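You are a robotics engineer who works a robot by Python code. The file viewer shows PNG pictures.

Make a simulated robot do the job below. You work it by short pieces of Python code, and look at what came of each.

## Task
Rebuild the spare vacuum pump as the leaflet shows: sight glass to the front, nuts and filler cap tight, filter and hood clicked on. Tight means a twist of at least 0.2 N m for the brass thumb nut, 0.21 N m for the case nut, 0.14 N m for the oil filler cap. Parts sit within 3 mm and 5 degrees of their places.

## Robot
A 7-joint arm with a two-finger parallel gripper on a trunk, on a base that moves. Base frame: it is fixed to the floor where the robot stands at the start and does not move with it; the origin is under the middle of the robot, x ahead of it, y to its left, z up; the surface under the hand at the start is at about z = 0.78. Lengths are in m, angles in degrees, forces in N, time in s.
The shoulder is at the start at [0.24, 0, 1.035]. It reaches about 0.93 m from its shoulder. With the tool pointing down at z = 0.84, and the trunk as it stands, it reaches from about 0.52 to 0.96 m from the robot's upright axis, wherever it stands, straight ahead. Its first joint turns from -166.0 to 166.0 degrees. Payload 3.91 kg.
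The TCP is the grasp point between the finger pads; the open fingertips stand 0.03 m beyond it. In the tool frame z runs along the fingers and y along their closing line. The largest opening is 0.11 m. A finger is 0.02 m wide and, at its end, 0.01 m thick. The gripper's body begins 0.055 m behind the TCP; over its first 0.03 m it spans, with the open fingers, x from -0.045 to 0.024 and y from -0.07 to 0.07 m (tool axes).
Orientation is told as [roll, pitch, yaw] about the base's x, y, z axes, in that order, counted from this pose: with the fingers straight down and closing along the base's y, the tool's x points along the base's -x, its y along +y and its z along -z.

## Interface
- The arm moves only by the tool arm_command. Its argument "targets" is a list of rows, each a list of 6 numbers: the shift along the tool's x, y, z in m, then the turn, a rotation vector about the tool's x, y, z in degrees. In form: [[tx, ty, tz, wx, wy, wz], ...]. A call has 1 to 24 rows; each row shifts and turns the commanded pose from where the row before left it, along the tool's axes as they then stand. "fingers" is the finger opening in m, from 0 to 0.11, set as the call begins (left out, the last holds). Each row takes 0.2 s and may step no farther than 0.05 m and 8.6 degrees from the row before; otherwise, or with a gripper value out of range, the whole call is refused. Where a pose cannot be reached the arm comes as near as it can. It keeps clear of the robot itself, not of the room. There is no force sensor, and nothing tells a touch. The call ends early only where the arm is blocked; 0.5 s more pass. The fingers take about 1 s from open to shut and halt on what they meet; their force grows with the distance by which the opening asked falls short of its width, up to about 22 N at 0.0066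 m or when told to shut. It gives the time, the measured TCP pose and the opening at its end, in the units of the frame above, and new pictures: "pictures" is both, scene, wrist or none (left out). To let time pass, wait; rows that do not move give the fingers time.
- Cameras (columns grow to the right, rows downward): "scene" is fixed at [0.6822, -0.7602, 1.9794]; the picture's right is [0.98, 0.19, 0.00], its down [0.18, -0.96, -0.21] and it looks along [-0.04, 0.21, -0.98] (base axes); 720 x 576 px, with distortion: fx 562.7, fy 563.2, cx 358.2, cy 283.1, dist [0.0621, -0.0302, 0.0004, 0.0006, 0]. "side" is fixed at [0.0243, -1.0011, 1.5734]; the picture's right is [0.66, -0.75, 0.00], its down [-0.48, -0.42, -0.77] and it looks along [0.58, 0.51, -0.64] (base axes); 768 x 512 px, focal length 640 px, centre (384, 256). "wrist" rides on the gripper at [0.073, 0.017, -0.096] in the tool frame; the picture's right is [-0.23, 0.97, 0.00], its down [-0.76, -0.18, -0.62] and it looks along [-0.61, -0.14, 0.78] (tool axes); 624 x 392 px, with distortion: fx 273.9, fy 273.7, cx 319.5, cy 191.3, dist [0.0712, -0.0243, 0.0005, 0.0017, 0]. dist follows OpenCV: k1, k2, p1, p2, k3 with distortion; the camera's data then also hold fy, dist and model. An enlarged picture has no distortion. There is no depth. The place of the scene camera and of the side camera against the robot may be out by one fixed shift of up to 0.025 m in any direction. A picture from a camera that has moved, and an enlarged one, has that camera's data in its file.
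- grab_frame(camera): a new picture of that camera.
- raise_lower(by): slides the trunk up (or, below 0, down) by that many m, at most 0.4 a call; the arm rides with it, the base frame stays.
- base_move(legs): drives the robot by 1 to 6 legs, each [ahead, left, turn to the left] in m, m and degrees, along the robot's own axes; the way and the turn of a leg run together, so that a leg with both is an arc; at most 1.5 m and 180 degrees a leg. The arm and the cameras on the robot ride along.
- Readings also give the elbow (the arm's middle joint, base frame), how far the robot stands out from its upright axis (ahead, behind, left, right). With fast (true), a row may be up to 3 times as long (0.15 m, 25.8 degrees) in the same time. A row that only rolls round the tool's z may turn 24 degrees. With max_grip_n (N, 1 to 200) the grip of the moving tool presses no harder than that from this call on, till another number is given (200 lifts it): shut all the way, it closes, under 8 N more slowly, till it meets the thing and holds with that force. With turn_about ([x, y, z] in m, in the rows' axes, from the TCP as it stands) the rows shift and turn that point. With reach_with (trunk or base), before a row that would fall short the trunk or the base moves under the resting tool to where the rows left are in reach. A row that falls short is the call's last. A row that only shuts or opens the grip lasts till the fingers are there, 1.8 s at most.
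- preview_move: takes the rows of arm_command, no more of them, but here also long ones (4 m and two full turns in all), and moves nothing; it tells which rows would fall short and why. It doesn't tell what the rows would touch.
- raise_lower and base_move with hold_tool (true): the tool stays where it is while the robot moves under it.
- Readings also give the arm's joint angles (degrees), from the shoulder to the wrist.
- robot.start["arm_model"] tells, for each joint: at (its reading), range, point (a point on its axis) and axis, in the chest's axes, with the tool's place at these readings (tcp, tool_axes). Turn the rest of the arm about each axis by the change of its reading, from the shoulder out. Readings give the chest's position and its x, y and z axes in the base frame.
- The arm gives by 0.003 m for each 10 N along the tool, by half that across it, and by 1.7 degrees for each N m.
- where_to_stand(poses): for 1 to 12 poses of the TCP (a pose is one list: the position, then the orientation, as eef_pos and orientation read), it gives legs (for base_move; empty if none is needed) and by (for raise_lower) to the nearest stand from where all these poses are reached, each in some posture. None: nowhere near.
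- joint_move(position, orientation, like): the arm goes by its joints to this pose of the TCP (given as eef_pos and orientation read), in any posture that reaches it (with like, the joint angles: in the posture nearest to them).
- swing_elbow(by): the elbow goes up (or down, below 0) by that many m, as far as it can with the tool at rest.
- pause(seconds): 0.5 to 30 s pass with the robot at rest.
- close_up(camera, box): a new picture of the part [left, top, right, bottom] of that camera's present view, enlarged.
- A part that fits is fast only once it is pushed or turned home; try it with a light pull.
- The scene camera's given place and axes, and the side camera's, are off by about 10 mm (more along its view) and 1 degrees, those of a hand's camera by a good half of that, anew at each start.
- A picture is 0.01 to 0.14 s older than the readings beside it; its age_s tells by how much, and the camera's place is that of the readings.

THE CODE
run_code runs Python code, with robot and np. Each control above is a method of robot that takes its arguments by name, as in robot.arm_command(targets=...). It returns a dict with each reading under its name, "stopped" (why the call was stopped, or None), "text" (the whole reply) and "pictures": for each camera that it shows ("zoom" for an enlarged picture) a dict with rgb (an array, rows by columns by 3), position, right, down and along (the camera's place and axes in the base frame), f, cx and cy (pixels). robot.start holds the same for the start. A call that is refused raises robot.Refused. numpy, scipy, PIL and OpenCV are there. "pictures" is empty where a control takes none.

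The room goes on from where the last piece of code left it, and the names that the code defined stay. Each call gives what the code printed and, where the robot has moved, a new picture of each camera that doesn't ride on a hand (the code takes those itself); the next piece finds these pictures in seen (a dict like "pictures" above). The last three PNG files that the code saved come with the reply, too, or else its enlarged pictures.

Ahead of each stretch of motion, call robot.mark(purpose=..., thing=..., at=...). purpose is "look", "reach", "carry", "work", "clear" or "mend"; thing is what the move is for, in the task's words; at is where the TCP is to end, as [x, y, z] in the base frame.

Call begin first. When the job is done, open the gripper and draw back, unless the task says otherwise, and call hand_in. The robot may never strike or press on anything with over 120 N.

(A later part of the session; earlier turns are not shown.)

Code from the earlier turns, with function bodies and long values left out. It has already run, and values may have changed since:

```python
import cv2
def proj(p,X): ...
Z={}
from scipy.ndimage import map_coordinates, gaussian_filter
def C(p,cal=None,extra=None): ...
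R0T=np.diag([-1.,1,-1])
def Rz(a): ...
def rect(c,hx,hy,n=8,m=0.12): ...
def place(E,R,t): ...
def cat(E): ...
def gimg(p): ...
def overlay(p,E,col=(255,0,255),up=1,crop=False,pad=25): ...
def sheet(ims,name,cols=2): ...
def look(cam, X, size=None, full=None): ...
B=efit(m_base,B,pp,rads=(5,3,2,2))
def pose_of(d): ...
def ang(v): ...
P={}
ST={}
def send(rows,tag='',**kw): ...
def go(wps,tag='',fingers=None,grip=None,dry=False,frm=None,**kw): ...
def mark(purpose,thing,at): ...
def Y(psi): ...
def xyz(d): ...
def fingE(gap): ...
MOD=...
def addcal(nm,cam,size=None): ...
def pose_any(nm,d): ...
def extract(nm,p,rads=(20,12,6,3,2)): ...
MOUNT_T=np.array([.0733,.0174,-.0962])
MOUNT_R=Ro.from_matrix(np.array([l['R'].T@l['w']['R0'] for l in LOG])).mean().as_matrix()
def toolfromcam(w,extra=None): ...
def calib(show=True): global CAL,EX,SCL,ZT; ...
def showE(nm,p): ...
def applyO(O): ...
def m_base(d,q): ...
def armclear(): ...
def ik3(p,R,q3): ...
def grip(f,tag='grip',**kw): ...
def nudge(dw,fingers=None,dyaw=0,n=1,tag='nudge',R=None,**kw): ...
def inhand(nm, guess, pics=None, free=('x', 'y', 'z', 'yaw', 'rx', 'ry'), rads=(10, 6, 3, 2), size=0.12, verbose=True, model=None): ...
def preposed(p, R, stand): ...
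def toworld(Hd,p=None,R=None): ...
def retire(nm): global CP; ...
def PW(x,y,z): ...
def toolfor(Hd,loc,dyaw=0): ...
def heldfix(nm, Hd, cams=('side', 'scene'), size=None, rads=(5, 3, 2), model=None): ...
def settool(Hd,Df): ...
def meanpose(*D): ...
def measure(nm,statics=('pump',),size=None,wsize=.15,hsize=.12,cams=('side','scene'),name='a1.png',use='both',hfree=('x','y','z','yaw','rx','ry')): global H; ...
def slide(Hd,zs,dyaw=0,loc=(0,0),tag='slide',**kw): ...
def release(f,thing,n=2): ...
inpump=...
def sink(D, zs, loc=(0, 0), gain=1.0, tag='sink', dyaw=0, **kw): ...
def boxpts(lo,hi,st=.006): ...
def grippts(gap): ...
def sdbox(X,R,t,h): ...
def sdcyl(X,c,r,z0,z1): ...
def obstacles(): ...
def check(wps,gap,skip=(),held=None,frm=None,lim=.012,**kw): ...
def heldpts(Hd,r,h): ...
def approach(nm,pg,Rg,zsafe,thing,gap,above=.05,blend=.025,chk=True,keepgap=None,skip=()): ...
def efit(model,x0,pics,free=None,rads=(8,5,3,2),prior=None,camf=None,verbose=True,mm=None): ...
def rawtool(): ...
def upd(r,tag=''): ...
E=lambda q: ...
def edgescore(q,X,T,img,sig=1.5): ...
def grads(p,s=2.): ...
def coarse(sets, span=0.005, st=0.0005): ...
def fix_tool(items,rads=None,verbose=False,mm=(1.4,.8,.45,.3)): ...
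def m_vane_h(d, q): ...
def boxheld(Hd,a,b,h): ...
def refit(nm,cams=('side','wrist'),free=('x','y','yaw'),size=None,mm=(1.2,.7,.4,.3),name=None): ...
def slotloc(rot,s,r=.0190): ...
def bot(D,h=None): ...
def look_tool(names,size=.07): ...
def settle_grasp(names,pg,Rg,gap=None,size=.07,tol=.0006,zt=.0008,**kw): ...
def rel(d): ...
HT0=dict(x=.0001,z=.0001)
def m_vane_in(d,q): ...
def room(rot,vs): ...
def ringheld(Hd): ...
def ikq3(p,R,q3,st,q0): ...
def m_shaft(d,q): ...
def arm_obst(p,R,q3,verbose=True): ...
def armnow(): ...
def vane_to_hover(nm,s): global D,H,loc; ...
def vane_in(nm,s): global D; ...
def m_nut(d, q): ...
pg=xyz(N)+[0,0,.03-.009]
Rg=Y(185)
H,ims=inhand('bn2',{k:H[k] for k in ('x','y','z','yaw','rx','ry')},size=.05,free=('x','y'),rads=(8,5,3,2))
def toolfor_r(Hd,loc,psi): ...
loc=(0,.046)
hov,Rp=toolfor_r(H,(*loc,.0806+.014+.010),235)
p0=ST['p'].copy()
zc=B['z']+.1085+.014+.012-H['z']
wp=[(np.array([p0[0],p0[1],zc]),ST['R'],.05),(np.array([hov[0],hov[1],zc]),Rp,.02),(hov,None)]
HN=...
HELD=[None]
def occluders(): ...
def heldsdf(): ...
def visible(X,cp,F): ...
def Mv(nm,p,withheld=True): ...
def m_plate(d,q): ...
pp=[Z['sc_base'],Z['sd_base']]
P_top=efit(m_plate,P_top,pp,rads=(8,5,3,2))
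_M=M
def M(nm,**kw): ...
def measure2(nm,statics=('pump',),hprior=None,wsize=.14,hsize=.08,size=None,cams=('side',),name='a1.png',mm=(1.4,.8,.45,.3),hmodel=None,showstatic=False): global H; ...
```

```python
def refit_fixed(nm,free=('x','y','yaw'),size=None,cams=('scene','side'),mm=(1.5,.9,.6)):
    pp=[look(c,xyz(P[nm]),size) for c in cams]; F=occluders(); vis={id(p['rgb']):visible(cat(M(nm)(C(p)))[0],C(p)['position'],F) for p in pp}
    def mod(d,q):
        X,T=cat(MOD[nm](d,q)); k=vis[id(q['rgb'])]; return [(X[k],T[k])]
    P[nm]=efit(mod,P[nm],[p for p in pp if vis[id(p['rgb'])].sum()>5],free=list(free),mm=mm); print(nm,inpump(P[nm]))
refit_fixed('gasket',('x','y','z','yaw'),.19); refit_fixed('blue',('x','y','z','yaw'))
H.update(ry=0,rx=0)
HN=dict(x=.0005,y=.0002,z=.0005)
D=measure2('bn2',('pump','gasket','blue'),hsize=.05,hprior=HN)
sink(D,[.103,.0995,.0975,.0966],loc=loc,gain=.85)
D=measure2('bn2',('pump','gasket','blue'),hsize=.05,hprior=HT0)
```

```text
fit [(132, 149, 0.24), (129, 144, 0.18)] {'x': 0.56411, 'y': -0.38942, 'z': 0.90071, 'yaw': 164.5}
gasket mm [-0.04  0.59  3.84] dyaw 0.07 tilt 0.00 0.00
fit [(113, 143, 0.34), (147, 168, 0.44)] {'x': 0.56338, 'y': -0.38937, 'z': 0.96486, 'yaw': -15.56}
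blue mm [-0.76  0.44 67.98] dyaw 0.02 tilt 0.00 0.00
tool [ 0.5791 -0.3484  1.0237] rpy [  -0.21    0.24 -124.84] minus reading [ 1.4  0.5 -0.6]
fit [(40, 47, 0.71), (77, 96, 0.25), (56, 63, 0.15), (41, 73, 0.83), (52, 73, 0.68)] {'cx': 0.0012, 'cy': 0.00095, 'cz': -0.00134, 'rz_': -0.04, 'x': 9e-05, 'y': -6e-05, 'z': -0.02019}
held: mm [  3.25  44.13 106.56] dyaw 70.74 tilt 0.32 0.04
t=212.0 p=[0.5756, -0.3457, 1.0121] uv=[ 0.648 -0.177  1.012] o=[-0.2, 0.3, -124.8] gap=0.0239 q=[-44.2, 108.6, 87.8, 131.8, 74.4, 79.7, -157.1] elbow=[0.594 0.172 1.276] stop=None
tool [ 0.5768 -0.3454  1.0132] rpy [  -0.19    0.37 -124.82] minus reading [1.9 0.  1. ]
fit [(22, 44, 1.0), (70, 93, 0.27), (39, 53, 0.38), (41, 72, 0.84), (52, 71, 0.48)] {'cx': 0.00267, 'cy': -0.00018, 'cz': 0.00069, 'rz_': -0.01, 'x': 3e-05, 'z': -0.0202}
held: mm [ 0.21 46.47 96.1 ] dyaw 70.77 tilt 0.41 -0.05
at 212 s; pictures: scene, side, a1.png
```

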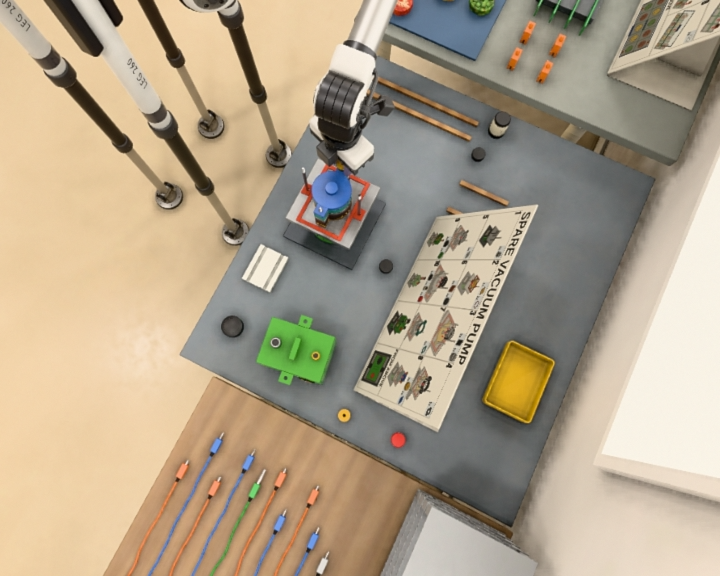

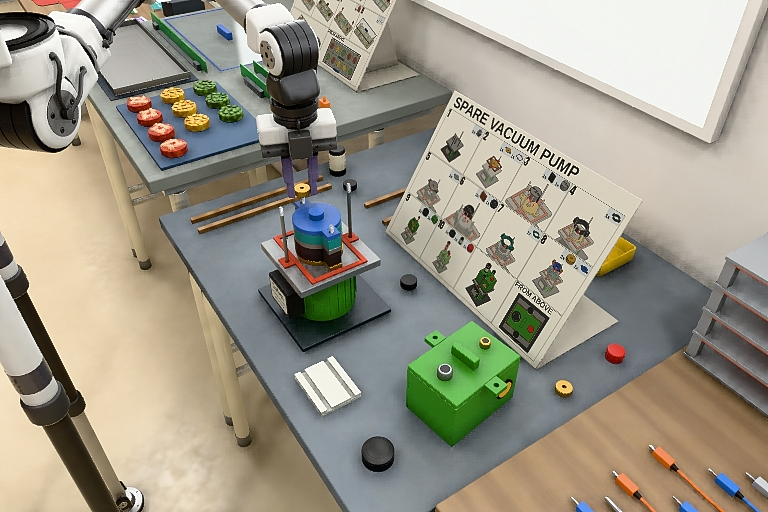

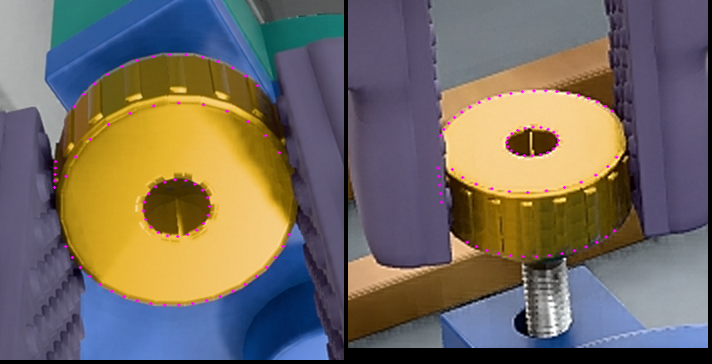

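```python
sink(D,[.0952,.094,.0925,.091],loc=loc,gain=.6)
D=measure2('bn2',('pump','gasket','blue'),hsize=.05,hprior=dict(x=.0002,z=.0004))
if D['z']-B['z']<.0922:
    sink(D,[.0895,.088,.0865],loc=loc,gain=.6)
    D=measure2('bn2',('pump','gasket','blue'),hsize=.05,hprior=dict(x=.0002,z=.0004))
```

```text
t=213.2 p=[0.5765, -0.345, 1.0097] uv=[ 0.648 -0.176  1.01 ] o=[-0.2, 0.2, -124.8] gap=0.0239 q=[-44.1, 108.4, 88.4, 131.9, 75.0, 79.3, -157.2] elbow=[0.587 0.172 1.273] stop=None
tool [ 0.5768 -0.3455  1.0089] rpy [  -0.17    0.29 -124.84] minus reading [ 1.4 -0.1 -0.1]
fit [(23, 44, 0.9), (70, 91, 0.23), (36, 49, 0.36), (44, 73, 0.54), (52, 72, 0.57)] {'cx': 0.00266, 'cy': 0.00039, 'cz': 0.00027, 'rz_': -0.03, 'x': -0.00012, 'z': -0.02024}
held: mm [ 0.31 46.47 91.75] dyaw 70.74 tilt 0.33 -0.03
t=214.2 p=[0.5758, -0.3453, 1.003] uv=[ 0.648 -0.177  1.003] o=[-0.2, 0.2, -124.8] gap=0.0239 q=[-43.9, 108.1, 89.2, 132.0, 75.8, 78.8, -157.5] elbow=[0.594 0.174 1.27 ] stop=None
tool [ 0.5766 -0.3456  1.0038] rpy [  -0.17    0.25 -124.84] minus reading [ 1.1 -0.   0.8]
fit [(31, 44, 0.93), (71, 91, 0.23), (30, 41, 0.36), (47, 73, 0.63), (56, 73, 0.61)] {'cx': 0.00162, 'cy': 0.00028, 'cz': 0.00072, 'rz_': -0.03, 'x': -0.00013, 'z': -0.02015}
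held: mm [ 0.16 46.36 86.72] dyaw 70.75 tilt 0.31 -0.00
at 214 s; pictures: scene, side, a1.png
```

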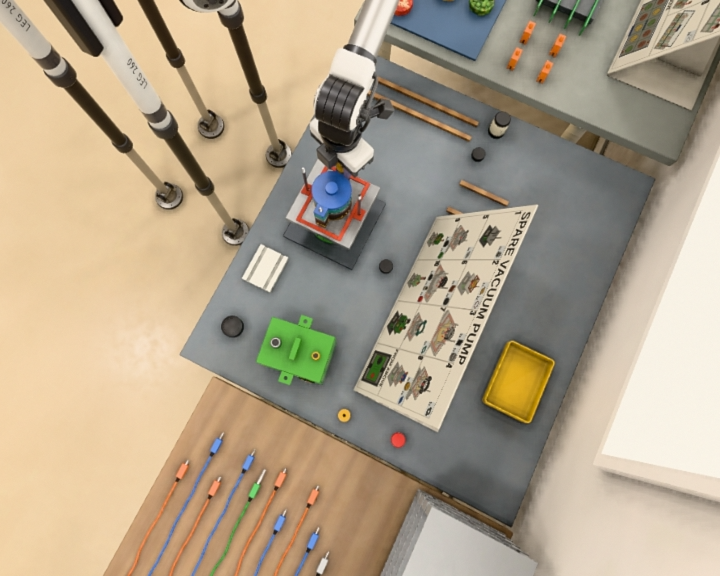

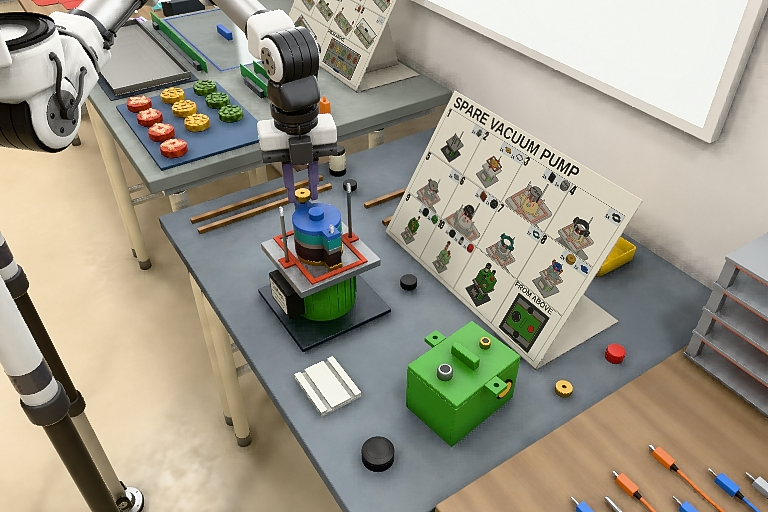

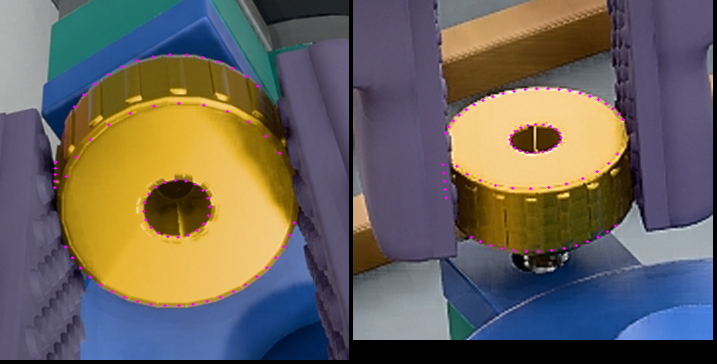

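```python
sink(D,[.085,.0835,.082,.0812],loc=loc,gain=.6)
D=measure2('bn2',('pump','gasket','blue'),hsize=.05,hprior=dict(x=.0002,z=.0004))
```

```text
t=215.0 p=[0.5758, -0.3453, 1.003] uv=[ 0.648 -0.177  1.003] o=[-0.1, 0.3, -124.8] gap=0.0237 q=[-43.8, 108.1, 89.3, 132.0, 75.9, 78.8, -157.5] elbow=[0.594 0.174 1.27 ] stop=None
tool [ 0.5764 -0.3459  1.0034] rpy [  -0.07    0.31 -124.86] minus reading [ 1.  -0.3  0.5]
fit [(24, 44, 0.75), (71, 91, 0.24), (32, 41, 0.35), (46, 73, 0.62), (53, 72, 0.5)] {'cx': 0.00136, 'cy': -9e-05, 'cz': 0.0004, 'rz_': -0.03, 'x': 1e-05, 'z': -0.02038}
held: mm [ 0.06 45.94 86.07] dyaw 70.73 tilt 0.30 -0.12
at 215 s; pictures: scene, side, a1.png
```

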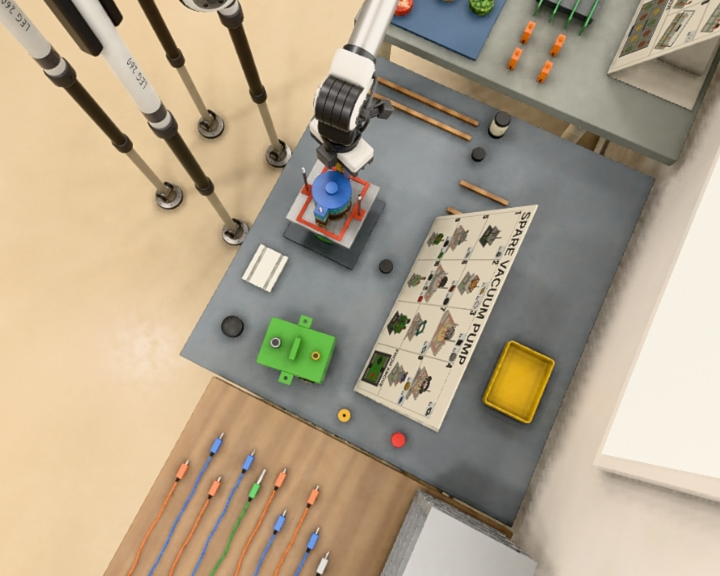

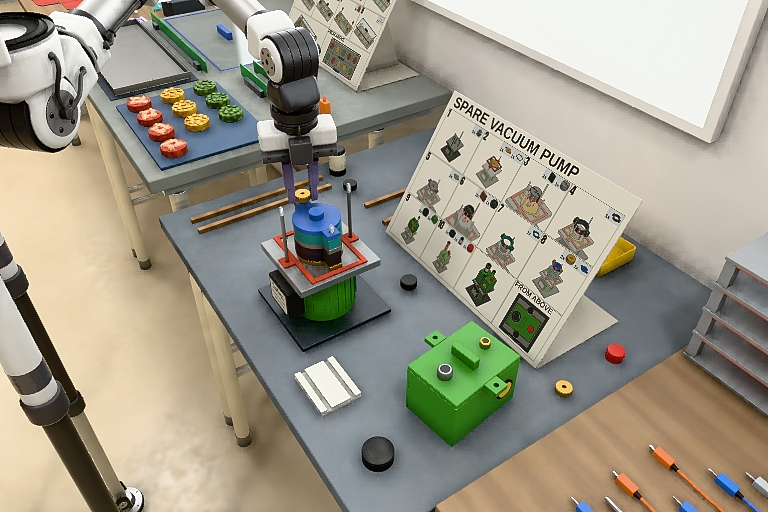

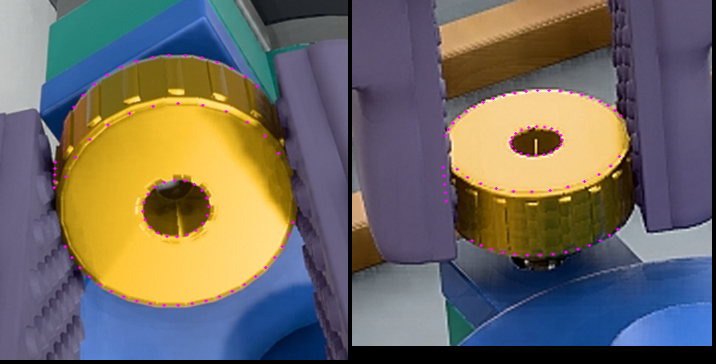

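```python
def roll(deg,step=22.,tag='roll',**kw):
    n=int(np.ceil(abs(deg)/step)); return send([[0,0,0,0,0,deg/n]]*n,tag,**kw)
NB=[]
def nutpic(size=.04):
    pt,Rt=toolfromcam(ST['w']); p=look('wrist',pt+Rt@R0T@(xyz(H)-[0,0,.004]),size); NB.append(p); return p['rgb'][:,110:514]
def nutz(nm):
    # height of the nut on its known axis, from the side camera alone
    X=PW(*loc,0); d={**P[nm],'x':X[0],'y':X[1],'z':toworld(H,*rawtool())['z'],'rx':0,'ry':0}; p=look('side',xyz(d)); HELD[0]=nm
    k=visible(cat(MOD[nm](d,C(p)))[0],C(p)['position'],[lambda X,f=f:f(X)+.0015 for f in occluders()])
    def mod(d,q):
        X,T=cat(MOD[nm](d,q)); return [(X[k],T[k])]
    if k.sum()<6: print('hidden'); return None,overlay(p,lambda q:MOD[nm](d,q),crop=388,pad=45)
    d=efit(mod,d,[p],free=['z'],mm=(2.5,1.5,.8,.5),verbose=False); print('nut top',round((d['z']-B['z'])*1000,2),'n',k.sum()); return d,overlay(p,lambda q:mod(d,q),crop=388,pad=45)
mark('work','brass thumb nut',ST['p']-[0,0,.004])
a=nutpic(); roll(180); b=nutpic(); d,c=nutz('bn2'); sheet([a,b,c],'a1.png',3)
```

```text
t=217.4 p=[0.5761, -0.3451, 1.0015] uv=[ 0.648 -0.176  1.002] o=[-0.2, 0.0, 55.4] gap=0.0236 q=[-43.2, 95.1, 83.9, 132.2, 82.2, 91.2, 19.8] elbow=[0.609 0.185 1.195] stop=None
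nut top 85.34 n 72
at 217 s; pictures: scene, side, a1.png
```

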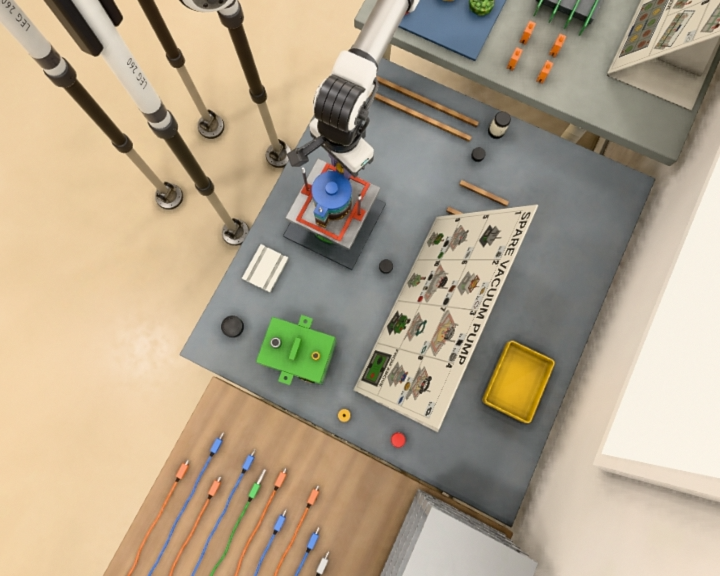

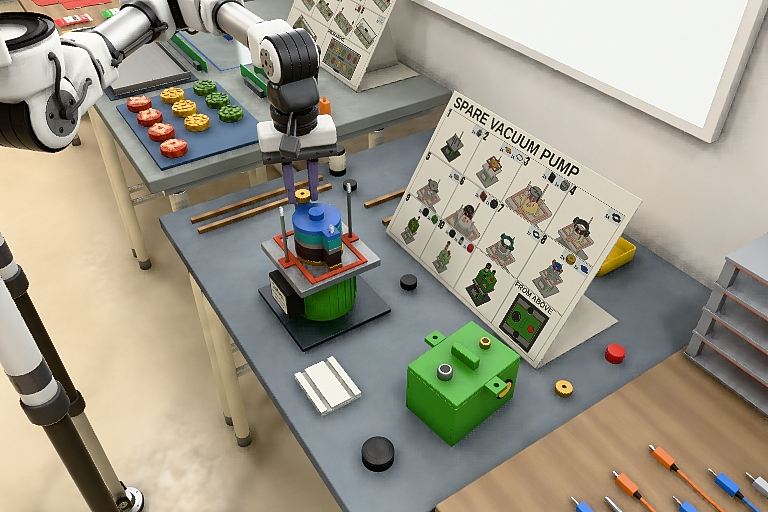

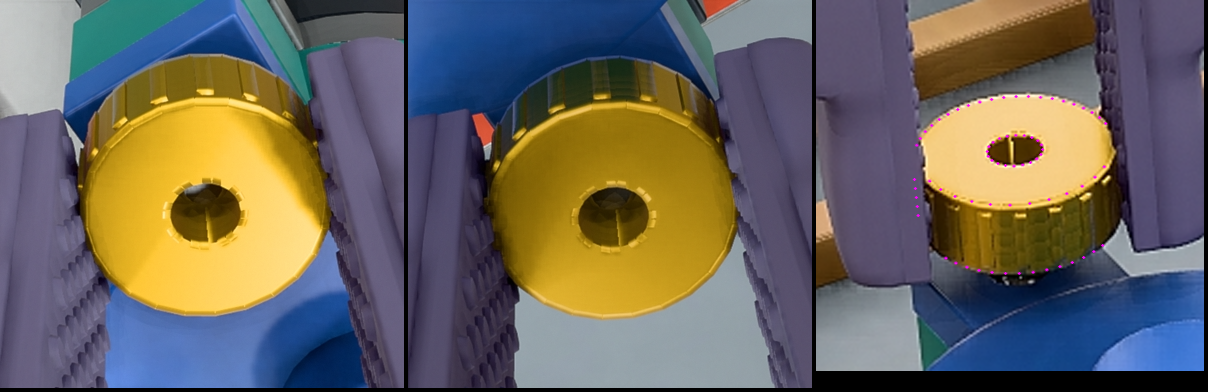

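```python
roll(144); b=nutpic(); d,c=nutz('bn2'); sheet([NB[-2]['rgb'][:,110:514],b,c],'a1.png',3)
```

```text
t=219.4 p=[0.5755, -0.3462, 1.0003] uv=[ 0.648 -0.178  1.   ] o=[-0.1, 0.1, -88.7] gap=0.0236 q=[-42.3, 88.9, 81.8, 132.1, 85.2, 97.0, 163.2] elbow=[0.613 0.178 1.16 ] stop=None
nut top 84.93 n 54
at 219 s; pictures: scene, side, a1.png
```

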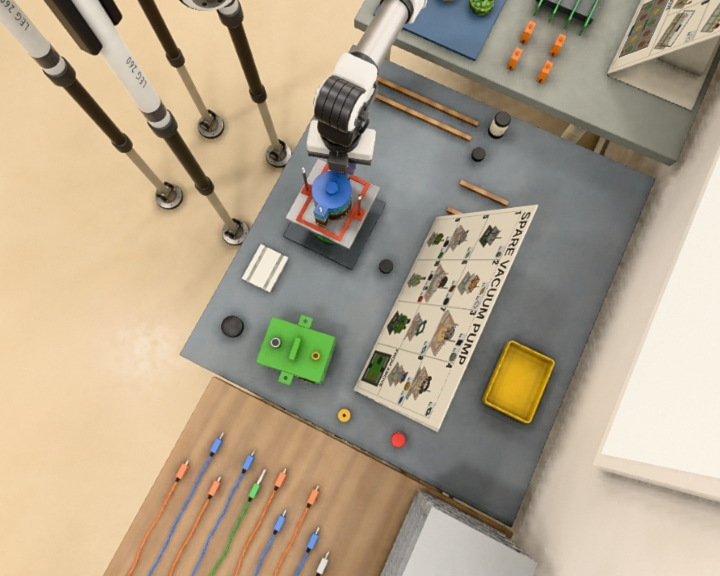

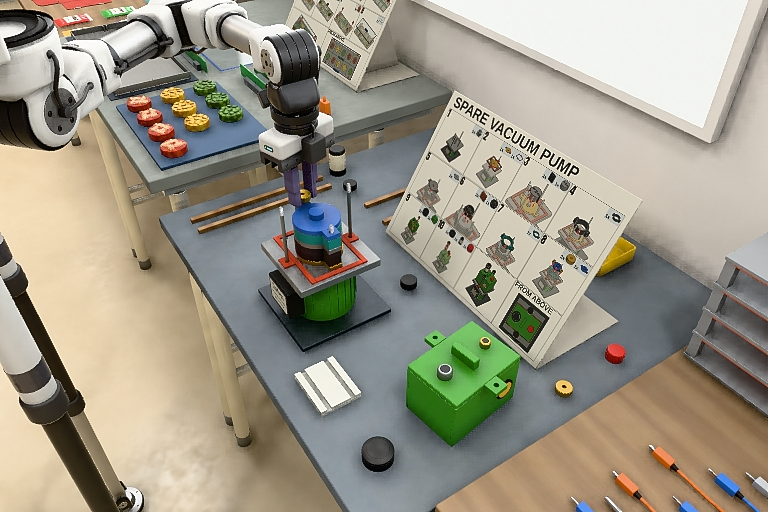

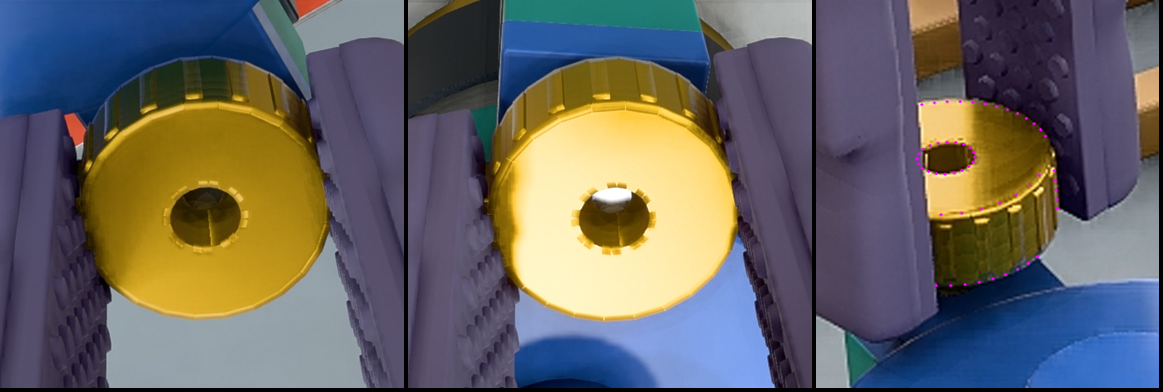

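```python
def stroke(nm,openw,deg=322,split=None,back=None):
    robot.arm_command(targets=[[0]*6],fingers=openw); roll(-(back or deg),step=23.5,tag='back'); grip(0.0)
    a=nutpic(); ims=[a]
    for s in (split or [deg]):
        roll(s); ims.append(nutpic())
    d,c=nutz(nm); sheet(ims+[c],'a1.png',4); return d
d=stroke('bn2',.033)
```

```text
t=223.4 p=[0.5754, -0.3451, 0.9978] uv=[ 0.647 -0.177  0.998] o=[-0.1, 0.0, -126.5] gap=0.0333 q=[-43.6, 106.8, 90.3, 132.4, 77.6, 78.6, -156.4] elbow=[0.598 0.176 1.265] stop=None
t=224.1 p=[0.5756, -0.3452, 0.9978] uv=[ 0.648 -0.177  0.998] o=[0.0, 0.0, -126.5] gap=0.0238 q=[-43.6, 106.8, 90.3, 132.3, 77.6, 78.6, -156.4] elbow=[0.598 0.176 1.265] stop=None
t=227.5 p=[0.5758, -0.3464, 0.9969] uv=[ 0.648 -0.178  0.997] o=[-0.1, 0.1, -88.6] gap=0.0235 q=[-42.3, 88.4, 82.2, 132.2, 85.8, 97.0, 163.1] elbow=[0.613 0.181 1.159] stop=None
nut top 79.7 n 52
at 228 s; pictures: scene, side, a1.png
```

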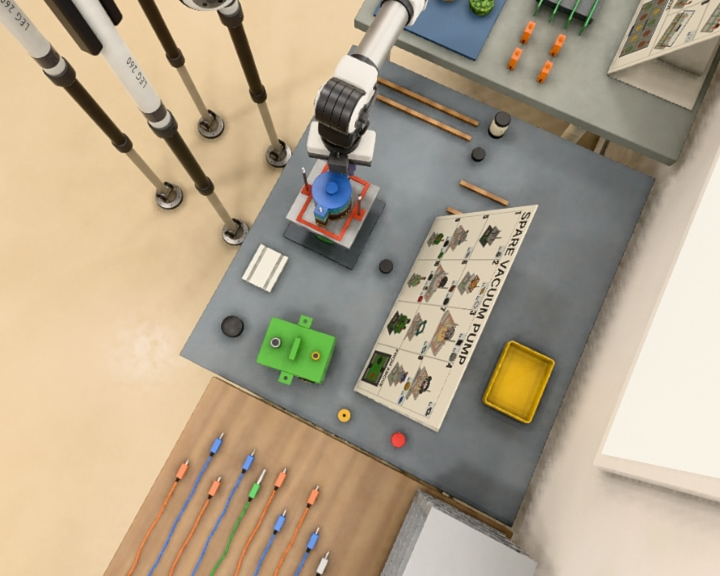

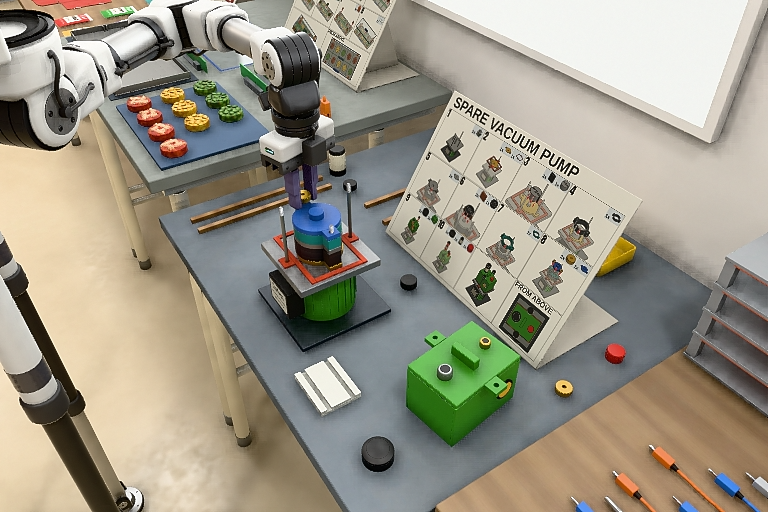

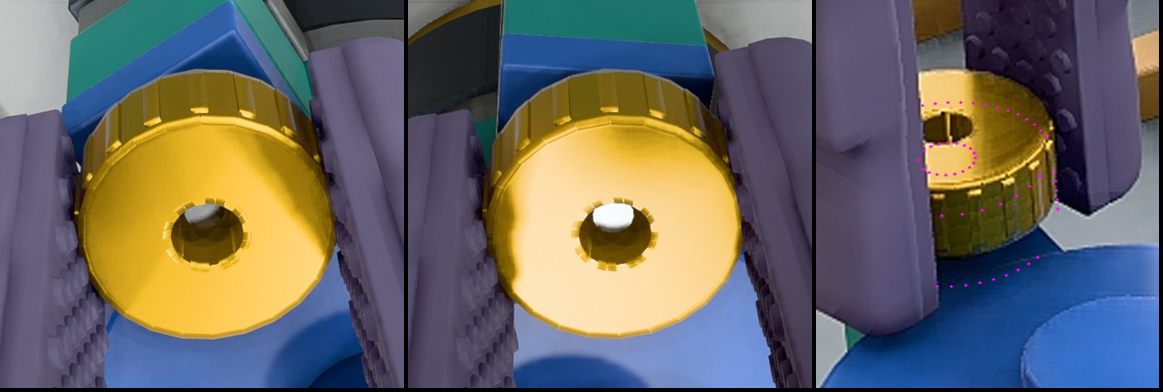

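```python
def nutz(nm,span=.006):
    X=PW(*loc,0); d={**P[nm],'x':X[0],'y':X[1],'z':toworld(H,*rawtool())['z'],'rx':0,'ry':0}; p=look('side',xyz(d)); HELD[0]=nm; q=C(p); G=grads(p,1.); F=[lambda X,f=f:f(X)+.0015 for f in occluders()]
    k=visible(cat(MOD[nm](d,q))[0],q['position'],F)
    def mod(d,q):
        X,T=cat(MOD[nm](d,q)); return [(X[k],T[k])]
    if k.sum()<6: print('hidden'); return None,overlay(p,lambda q:MOD[nm](d,q),crop=388,pad=45)
    X,T=cat(mod(d,q)); zs=np.arange(-span,span,.0002); d['z']+=zs[np.argmax([edgescore(q,X+[0,0,z],T,G) for z in zs])]
    d=efit(mod,d,[p],free=['z'],mm=(.8,.5),verbose=False); print('nut top',round((d['z']-B['z'])*1000,2),'n',k.sum()); H['z']=d['z']-rawtool()[0][2]
    return d,overlay(p,lambda q:mod(d,q),crop=388,pad=45)
nutz('bn2')
d=stroke('bn2',.033,split=[161,161])
```

```text
nut top 84.09 n 52
t=231.7 p=[0.5738, -0.3466, 0.9969] uv=[ 0.646 -0.178  0.997] o=[-0.2, 0.2, -126.6] gap=0.0328 q=[-43.6, 106.5, 89.7, 132.3, 77.4, 79.4, -156.4] elbow=[0.596 0.177 1.261] stop=None
t=232.4 p=[0.5761, -0.3452, 0.9975] uv=[ 0.648 -0.176  0.998] o=[-0.1, 0.2, -126.5] gap=0.024 q=[-43.6, 106.5, 89.7, 132.3, 77.5, 79.4, -156.4] elbow=[0.596 0.177 1.261] stop=None
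t=234.5 p=[0.5754, -0.3447, 0.9958] uv=[ 0.647 -0.176  0.996] o=[0.0, -0.2, 71.9] gap=0.024 q=[-43.3, 95.4, 84.7, 132.3, 82.4, 90.6, 3.3] elbow=[0.608 0.183 1.193] stop=None
t=236.5 p=[0.5759, -0.3463, 0.9959] uv=[ 0.648 -0.178  0.996] o=[0.1, 0.0, -88.9] gap=0.024 q=[-42.5, 87.3, 82.5, 132.5, 87.0, 97.3, 163.3] elbow=[0.612 0.179 1.154] stop=None
nut top 83.22 n 56
at 236 s; pictures: scene, side, a1.png
```

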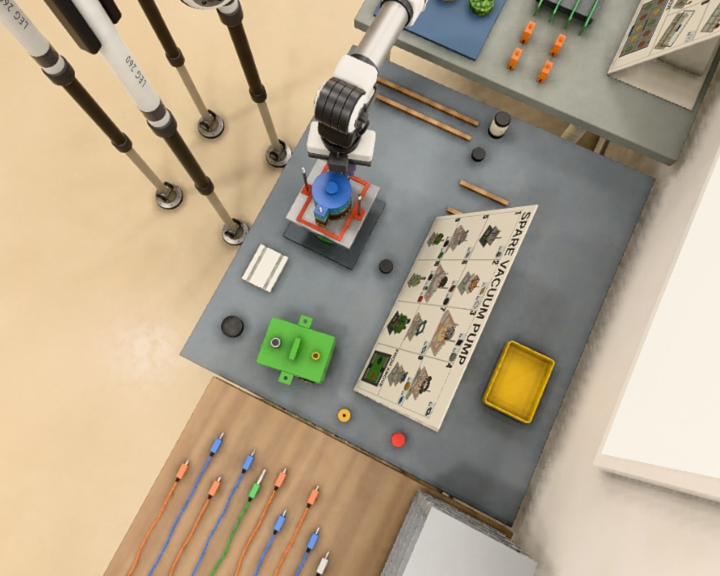

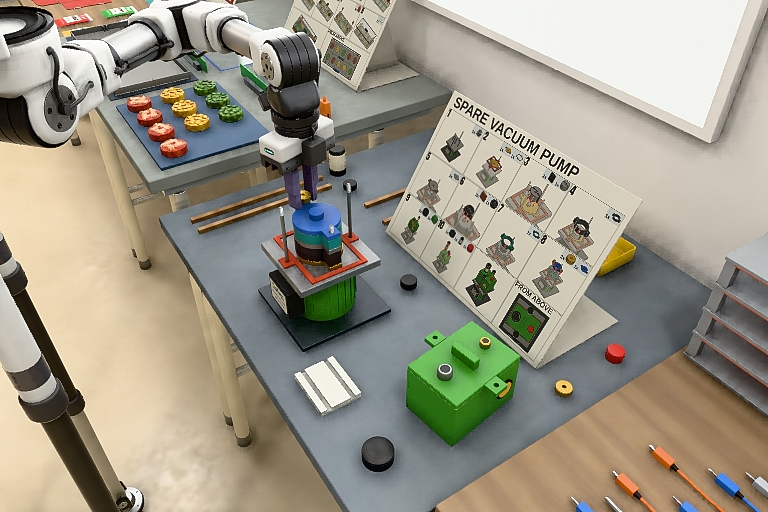

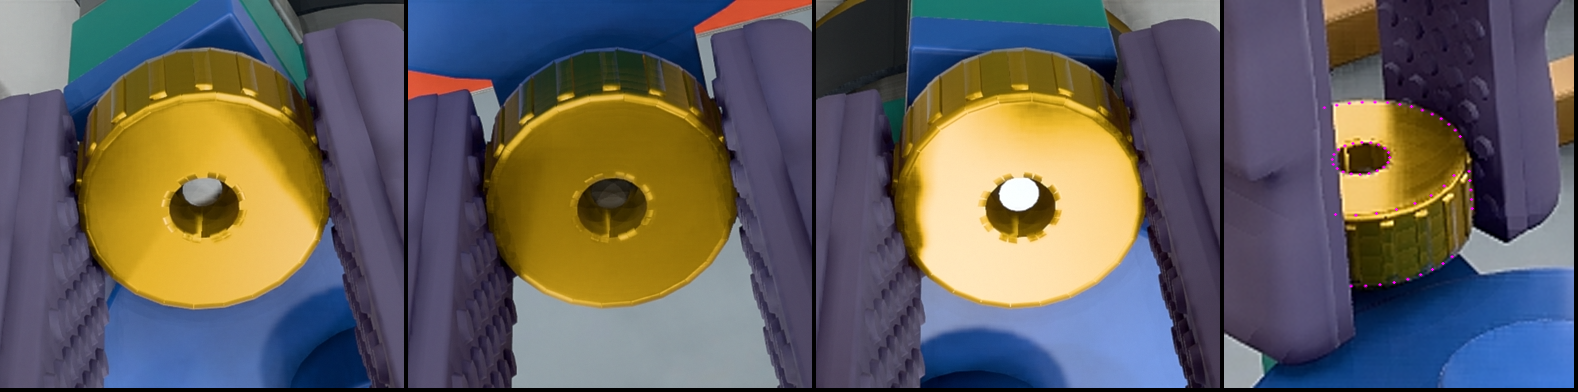

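```python
d=stroke('bn2',.033,split=[207,115])
```

```text
t=240.5 p=[0.5748, -0.3454, 0.9978] uv=[ 0.647 -0.177  0.998] o=[-0.3, -0.1, -126.5] gap=0.0331 q=[-43.4, 101.8, 89.0, 132.3, 80.3, 82.9, -157.4] elbow=[0.601 0.178 1.242] stop=None
t=241.2 p=[0.5751, -0.3456, 0.9979] uv=[ 0.647 -0.177  0.998] o=[-0.2, -0.1, -126.5] gap=0.0238 q=[-43.4, 101.8, 89.0, 132.3, 80.4, 82.8, -157.4] elbow=[0.601 0.178 1.242] stop=None
t=243.7 p=[0.5759, -0.3455, 0.9974] uv=[ 0.648 -0.177  0.997] o=[0.1, -0.2, 26.3] gap=0.0237 q=[-42.8, 90.8, 83.9, 132.4, 85.3, 94.2, 48.5] elbow=[0.608 0.181 1.174] stop=None
t=245.2 p=[0.5756, -0.3467, 0.9964] uv=[ 0.648 -0.178  0.996] o=[0.0, -0.2, -88.7] gap=0.0241 q=[-42.6, 87.7, 82.6, 132.4, 86.7, 96.9, 163.3] elbow=[0.613 0.18  1.156] stop=None
nut top 82.27 n 55
at 245 s; pictures: scene, side, a1.png
```

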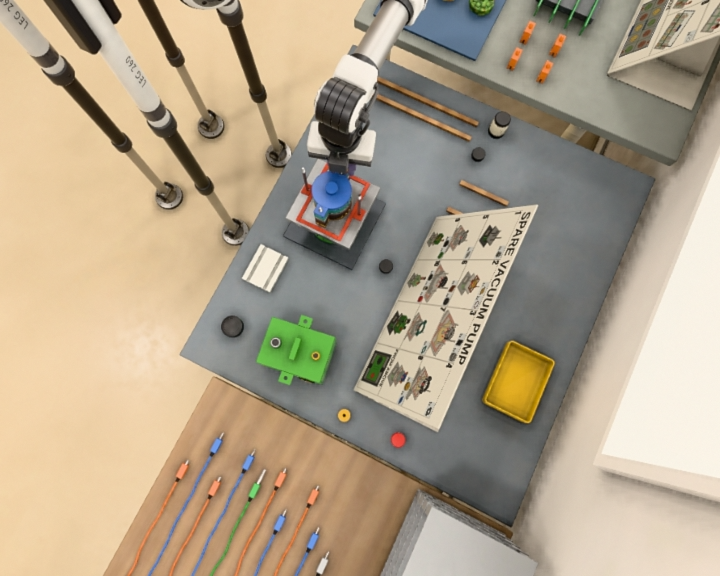

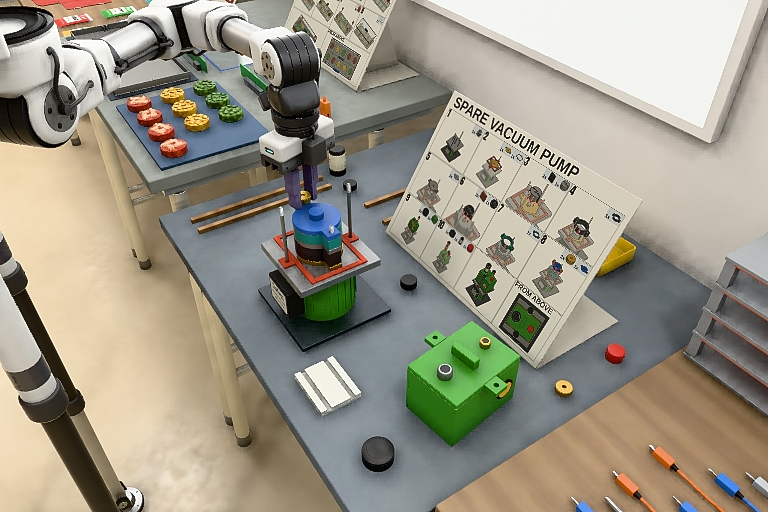

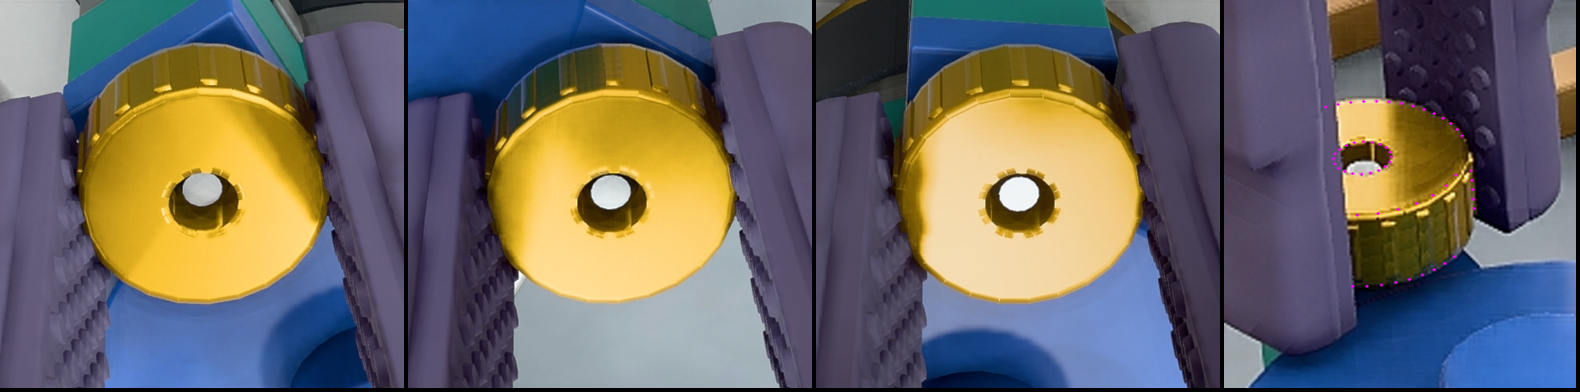

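```python
def camtool(p):
    q=dict(C(p)); R=p['R0']@MOUNT_R.T; pt=p['position']-R@MOUNT_T; Ru=R@R0T
    q.update(position=Ru.T@(q['position']-pt),right=Ru.T@q['right'],down=Ru.T@q['down'],along=Ru.T@q['along']); return q
def ribprof(p,Hd,zs=(-.0009,-.0013,-.0017,-.003,-.005,-.007),half=48):
    q=camtool(p); a0=ang(q['position']-xyz(Hd)); a=np.arange(-half,half,.25); t=np.radians(a+a0); g=gimg(p).mean(2); out=[]
    for z in zs:
        X=xyz(Hd)+np.stack([np.cos(t)*Hd['R'],np.sin(t)*Hd['R'],z+0*t],1); uv=proj(q,X)-.5; v=np.log(8+map_coordinates(g,[uv[:,1],uv[:,0]],order=1))
        out.append(np.abs(gaussian_filter(v,2,order=1)))
    v=np.mean(out,0); return a,v-gaussian_filter(v,60)
def ribphase(p,Hd,N):
    a,v=ribprof(p,Hd); w=np.hanning(len(a))**.5; c=(v*w*np.exp(-1j*np.radians(a)*N)).sum(); return -np.degrees(np.angle(c))/N,abs(c)/np.abs(v*w).sum()
Hn={**H,'x':0,'y':0}
for p in NB[-3:]: print([(N,)+tuple(np.round(ribphase(p,Hn,N),2)) for N in (14,16,18,20)])
```

```text
[(14, np.float64(-7.32), np.float64(0.08)), (16, np.float64(-7.51), np.float64(0.37)), (18, np.float64(-7.05), np.float64(0.55)), (20, np.float64(-6.73), np.float64(0.45))]
[(14, np.float64(-5.37), np.float64(0.08)), (16, np.float64(-4.95), np.float64(0.39)), (18, np.float64(-4.25), np.float64(0.53)), (20, np.float64(-3.61), np.float64(0.39))]
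[(14, np.float64(-6.88), np.float64(0.07)), (16, np.float64(-5.94), np.float64(0.36)), (18, np.float64(-5.45), np.float64(0.53)), (20, np.float64(-5.22), np.float64(0.43))]
at 245 s; pictures: none, as the robot has not moved
```

```python
def wrapd(a,per): return (a+per/2)%per-per/2
def tighten(nm,N,first=0,chunk=50,maxdeg=322):
    per=360/N; Hn={**H,'x':0,'y':0}; ims=[nutpic()]; ph=ribphase(NB[-1],Hn,N)[0]; tot=0; slip=False
    for s in ([first] if first else [])+[chunk]*10:
        if tot+s>maxdeg: break
        roll(s); tot+=s; ims.append(nutpic()); p2,qf=ribphase(NB[-1],Hn,N); sh=wrapd(p2-ph,per); ph=p2; print('  turned',tot,'rib shift',round(sh,1),'q',round(qf,2))
        if abs(sh)>per*.2: slip=True; break
    d,c=nutz(nm); sheet([cv2.resize(i,None,fx=.75,fy=.75) for i in ims[-4:]+[c]],'a1.png',5); return slip,tot
robot.arm_command(targets=[[0]*6],fingers=.033); roll(-322,step=23.5,tag='back'); grip(0.0)
print(tighten('bn2',18))
```

```text
t=249.3 p=[0.5746, -0.3458, 0.9977] uv=[ 0.647 -0.177  0.998] o=[-0.1, -0.1, -126.4] gap=0.0327 q=[-43.5, 102.0, 88.5, 132.3, 79.8, 83.1, -157.4] elbow=[0.601 0.179 1.242] stop=None
t=250.0 p=[0.575, -0.3461, 0.9977] uv=[ 0.647 -0.178  0.998] o=[-0.2, -0.2, -127.0] gap=0.0235 q=[-43.5, 101.9, 88.4, 132.3, 79.9, 83.1, -156.9] elbow=[0.601 0.179 1.242] stop=None
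t=251.1 p=[0.5746, -0.3454, 0.9975] uv=[ 0.647 -0.177  0.998] o=[-0.2, 0.0, -176.9] gap=0.0235 q=[-43.4, 98.7, 87.0, 132.4, 81.4, 86.5, -107.5] elbow=[0.605 0.182 1.22 ] stop=None
  turned 50 rib shift -0.0 q 0.44
t=252.0 p=[0.5758, -0.3454, 0.9967] uv=[ 0.648 -0.177  0.997] o=[-0.2, -0.3, 133.2] gap=0.0235 q=[-43.1, 95.3, 86.3, 132.4, 83.4, 89.6, -58.0] elbow=[0.609 0.182 1.205] stop=None
  turned 100 rib shift -0.7 q 0.46
t=253.2 p=[0.5751, -0.3443, 0.9968] uv=[ 0.647 -0.176  0.997] o=[0.1, -0.3, 83.2] gap=0.0235 q=[-43.1, 92.7, 85.2, 132.5, 84.6, 91.9, -8.2] elbow=[0.609 0.183 1.187] stop=None
  turned 150 rib shift 1.1 q 0.41
t=254.2 p=[0.5755, -0.3454, 0.997] uv=[ 0.647 -0.177  0.997] o=[0.1, -0.1, 33.6] gap=0.0235 q=[-42.8, 90.7, 84.6, 132.4, 85.9, 93.9, 41.1] elbow=[0.61  0.183 1.175] stop=None
  turned 200 rib shift 1.6 q 0.49
t=255.2 p=[0.5756, -0.346, 0.9975] uv=[ 0.648 -0.177  0.998] o=[0.0, 0.1, -16.3] gap=0.024 q=[-42.7, 89.0, 83.8, 132.4, 86.4, 95.3, 91.1] elbow=[0.611 0.181 1.17 ] stop=None
  turned 250 rib shift 3.1 q 0.52
t=256.5 p=[0.5765, -0.3463, 0.9984] uv=[ 0.649 -0.177  0.998] o=[0.1, 0.2, -66.7] gap=0.024 q=[-42.5, 88.0, 82.9, 132.4, 86.7, 96.7, 141.2] elbow=[0.612 0.181 1.159] stop=None
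  turned 300 rib shift -8.9 q 0.4
nut top 81.59 n 26
(True, 300)
at 256 s; pictures: scene, side, a1.png
```

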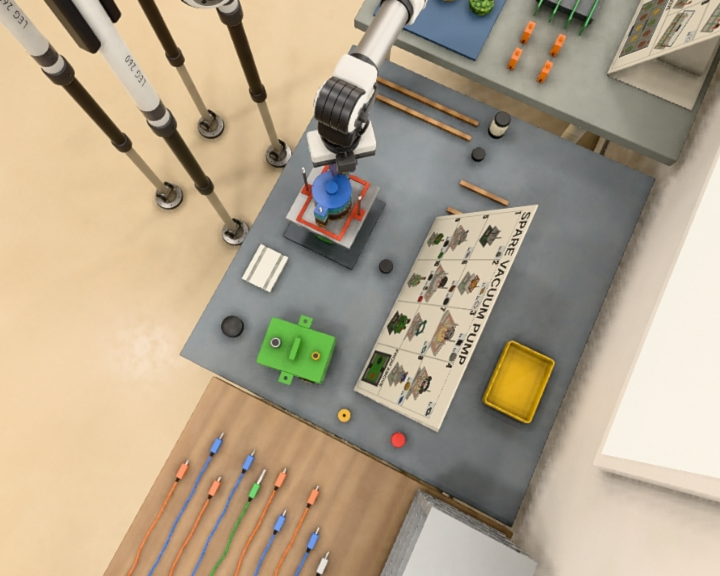

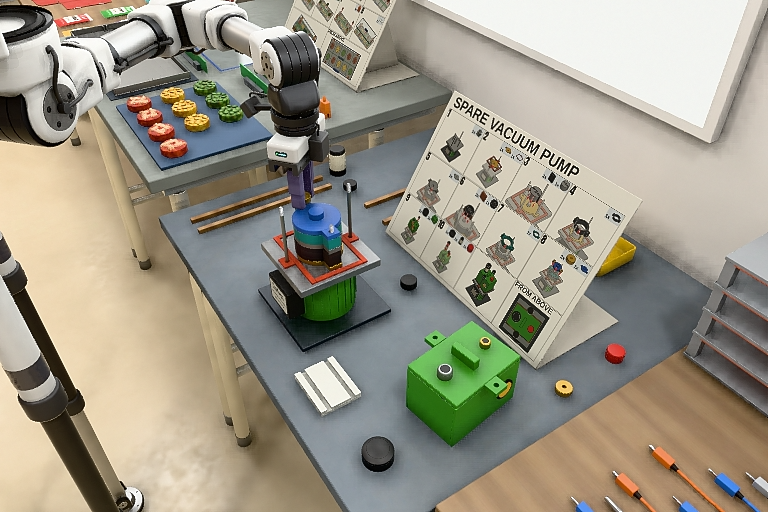

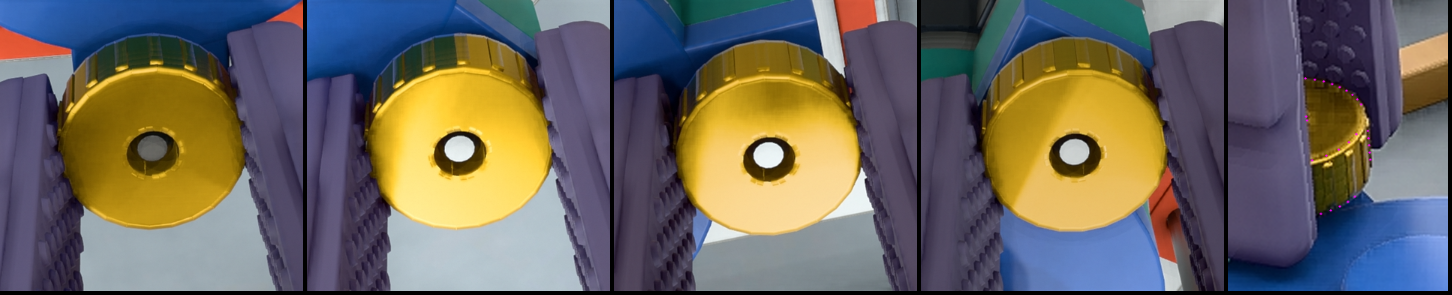

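```python
mark('work','brass thumb nut',ST['p'])
Hn={**H,'x':0,'y':0}
i0=nutpic(); ph=ribphase(NB[-1],Hn,18)
roll(25,step=13)
i1=nutpic(); ph2=ribphase(NB[-1],Hn,18)
print(ph,ph2,wrapd(ph2[0]-ph[0],20), ST['finger_gap'])
d,c=nutz('bn2'); sheet([i0,i1,c],'a1.png',3)
```

```text
t=257.3 p=[0.5762, -0.3436, 0.9976] uv=[ 0.648 -0.175  0.998] o=[-0.2, 0.3, -91.4] gap=0.0236 q=[-42.4, 87.1, 82.4, 132.3, 86.8, 97.8, 166.0] elbow=[0.613 0.177 1.153] stop=None
(np.float64(9.125335237505205), np.float64(0.4497213241830397)) (np.float64(-6.951138872882876), np.float64(0.32031060960988006)) 3.92352588961192 0.0236
nut top 81.61 n 59
at 257 s; pictures: scene, side, a1.png
```

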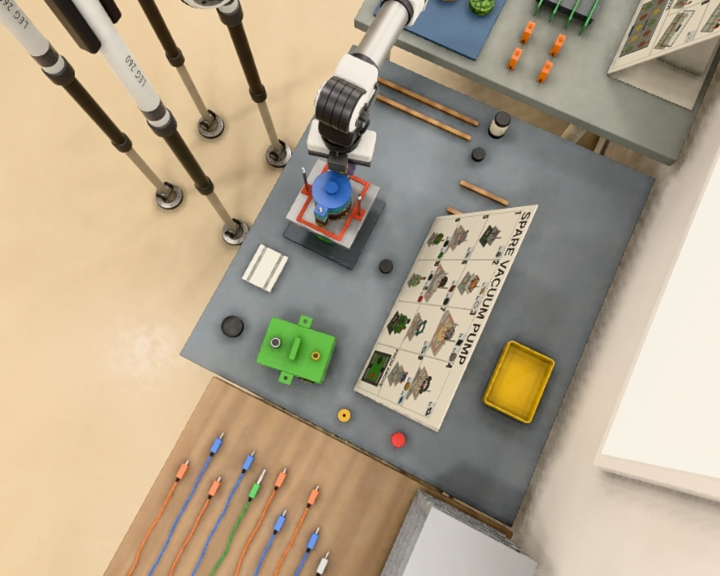

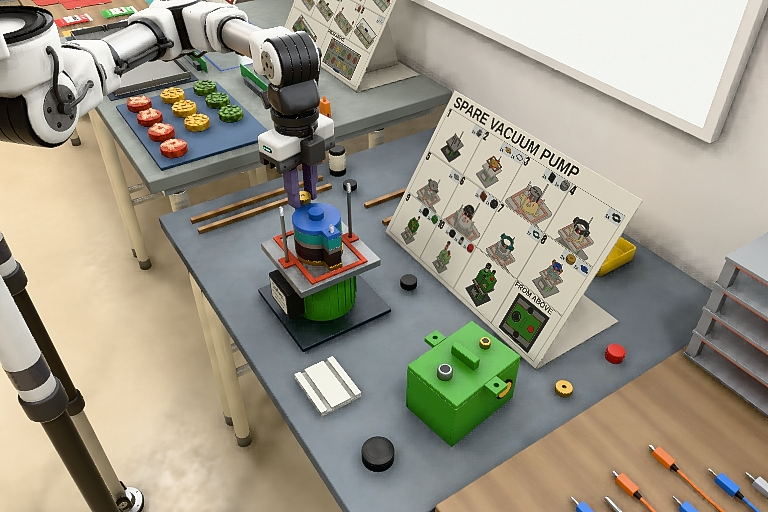

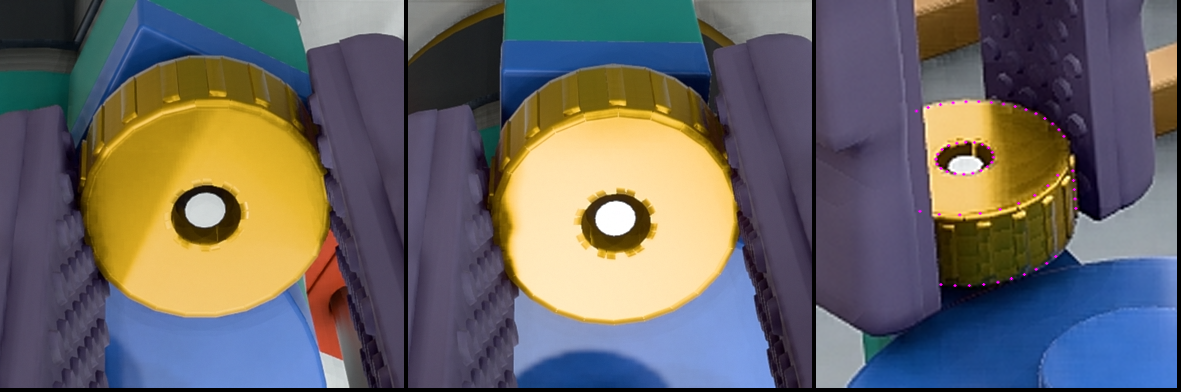

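```python
print(len(NB))
ims=[]
for p in NB[-9:]:
    ims.append(cv2.resize(p['rgb'][:,110:514],None,fx=.75,fy=.75))
sheet(ims,'a1.png',5)
```

```text
20
at 257 s; pictures: a1.png
```

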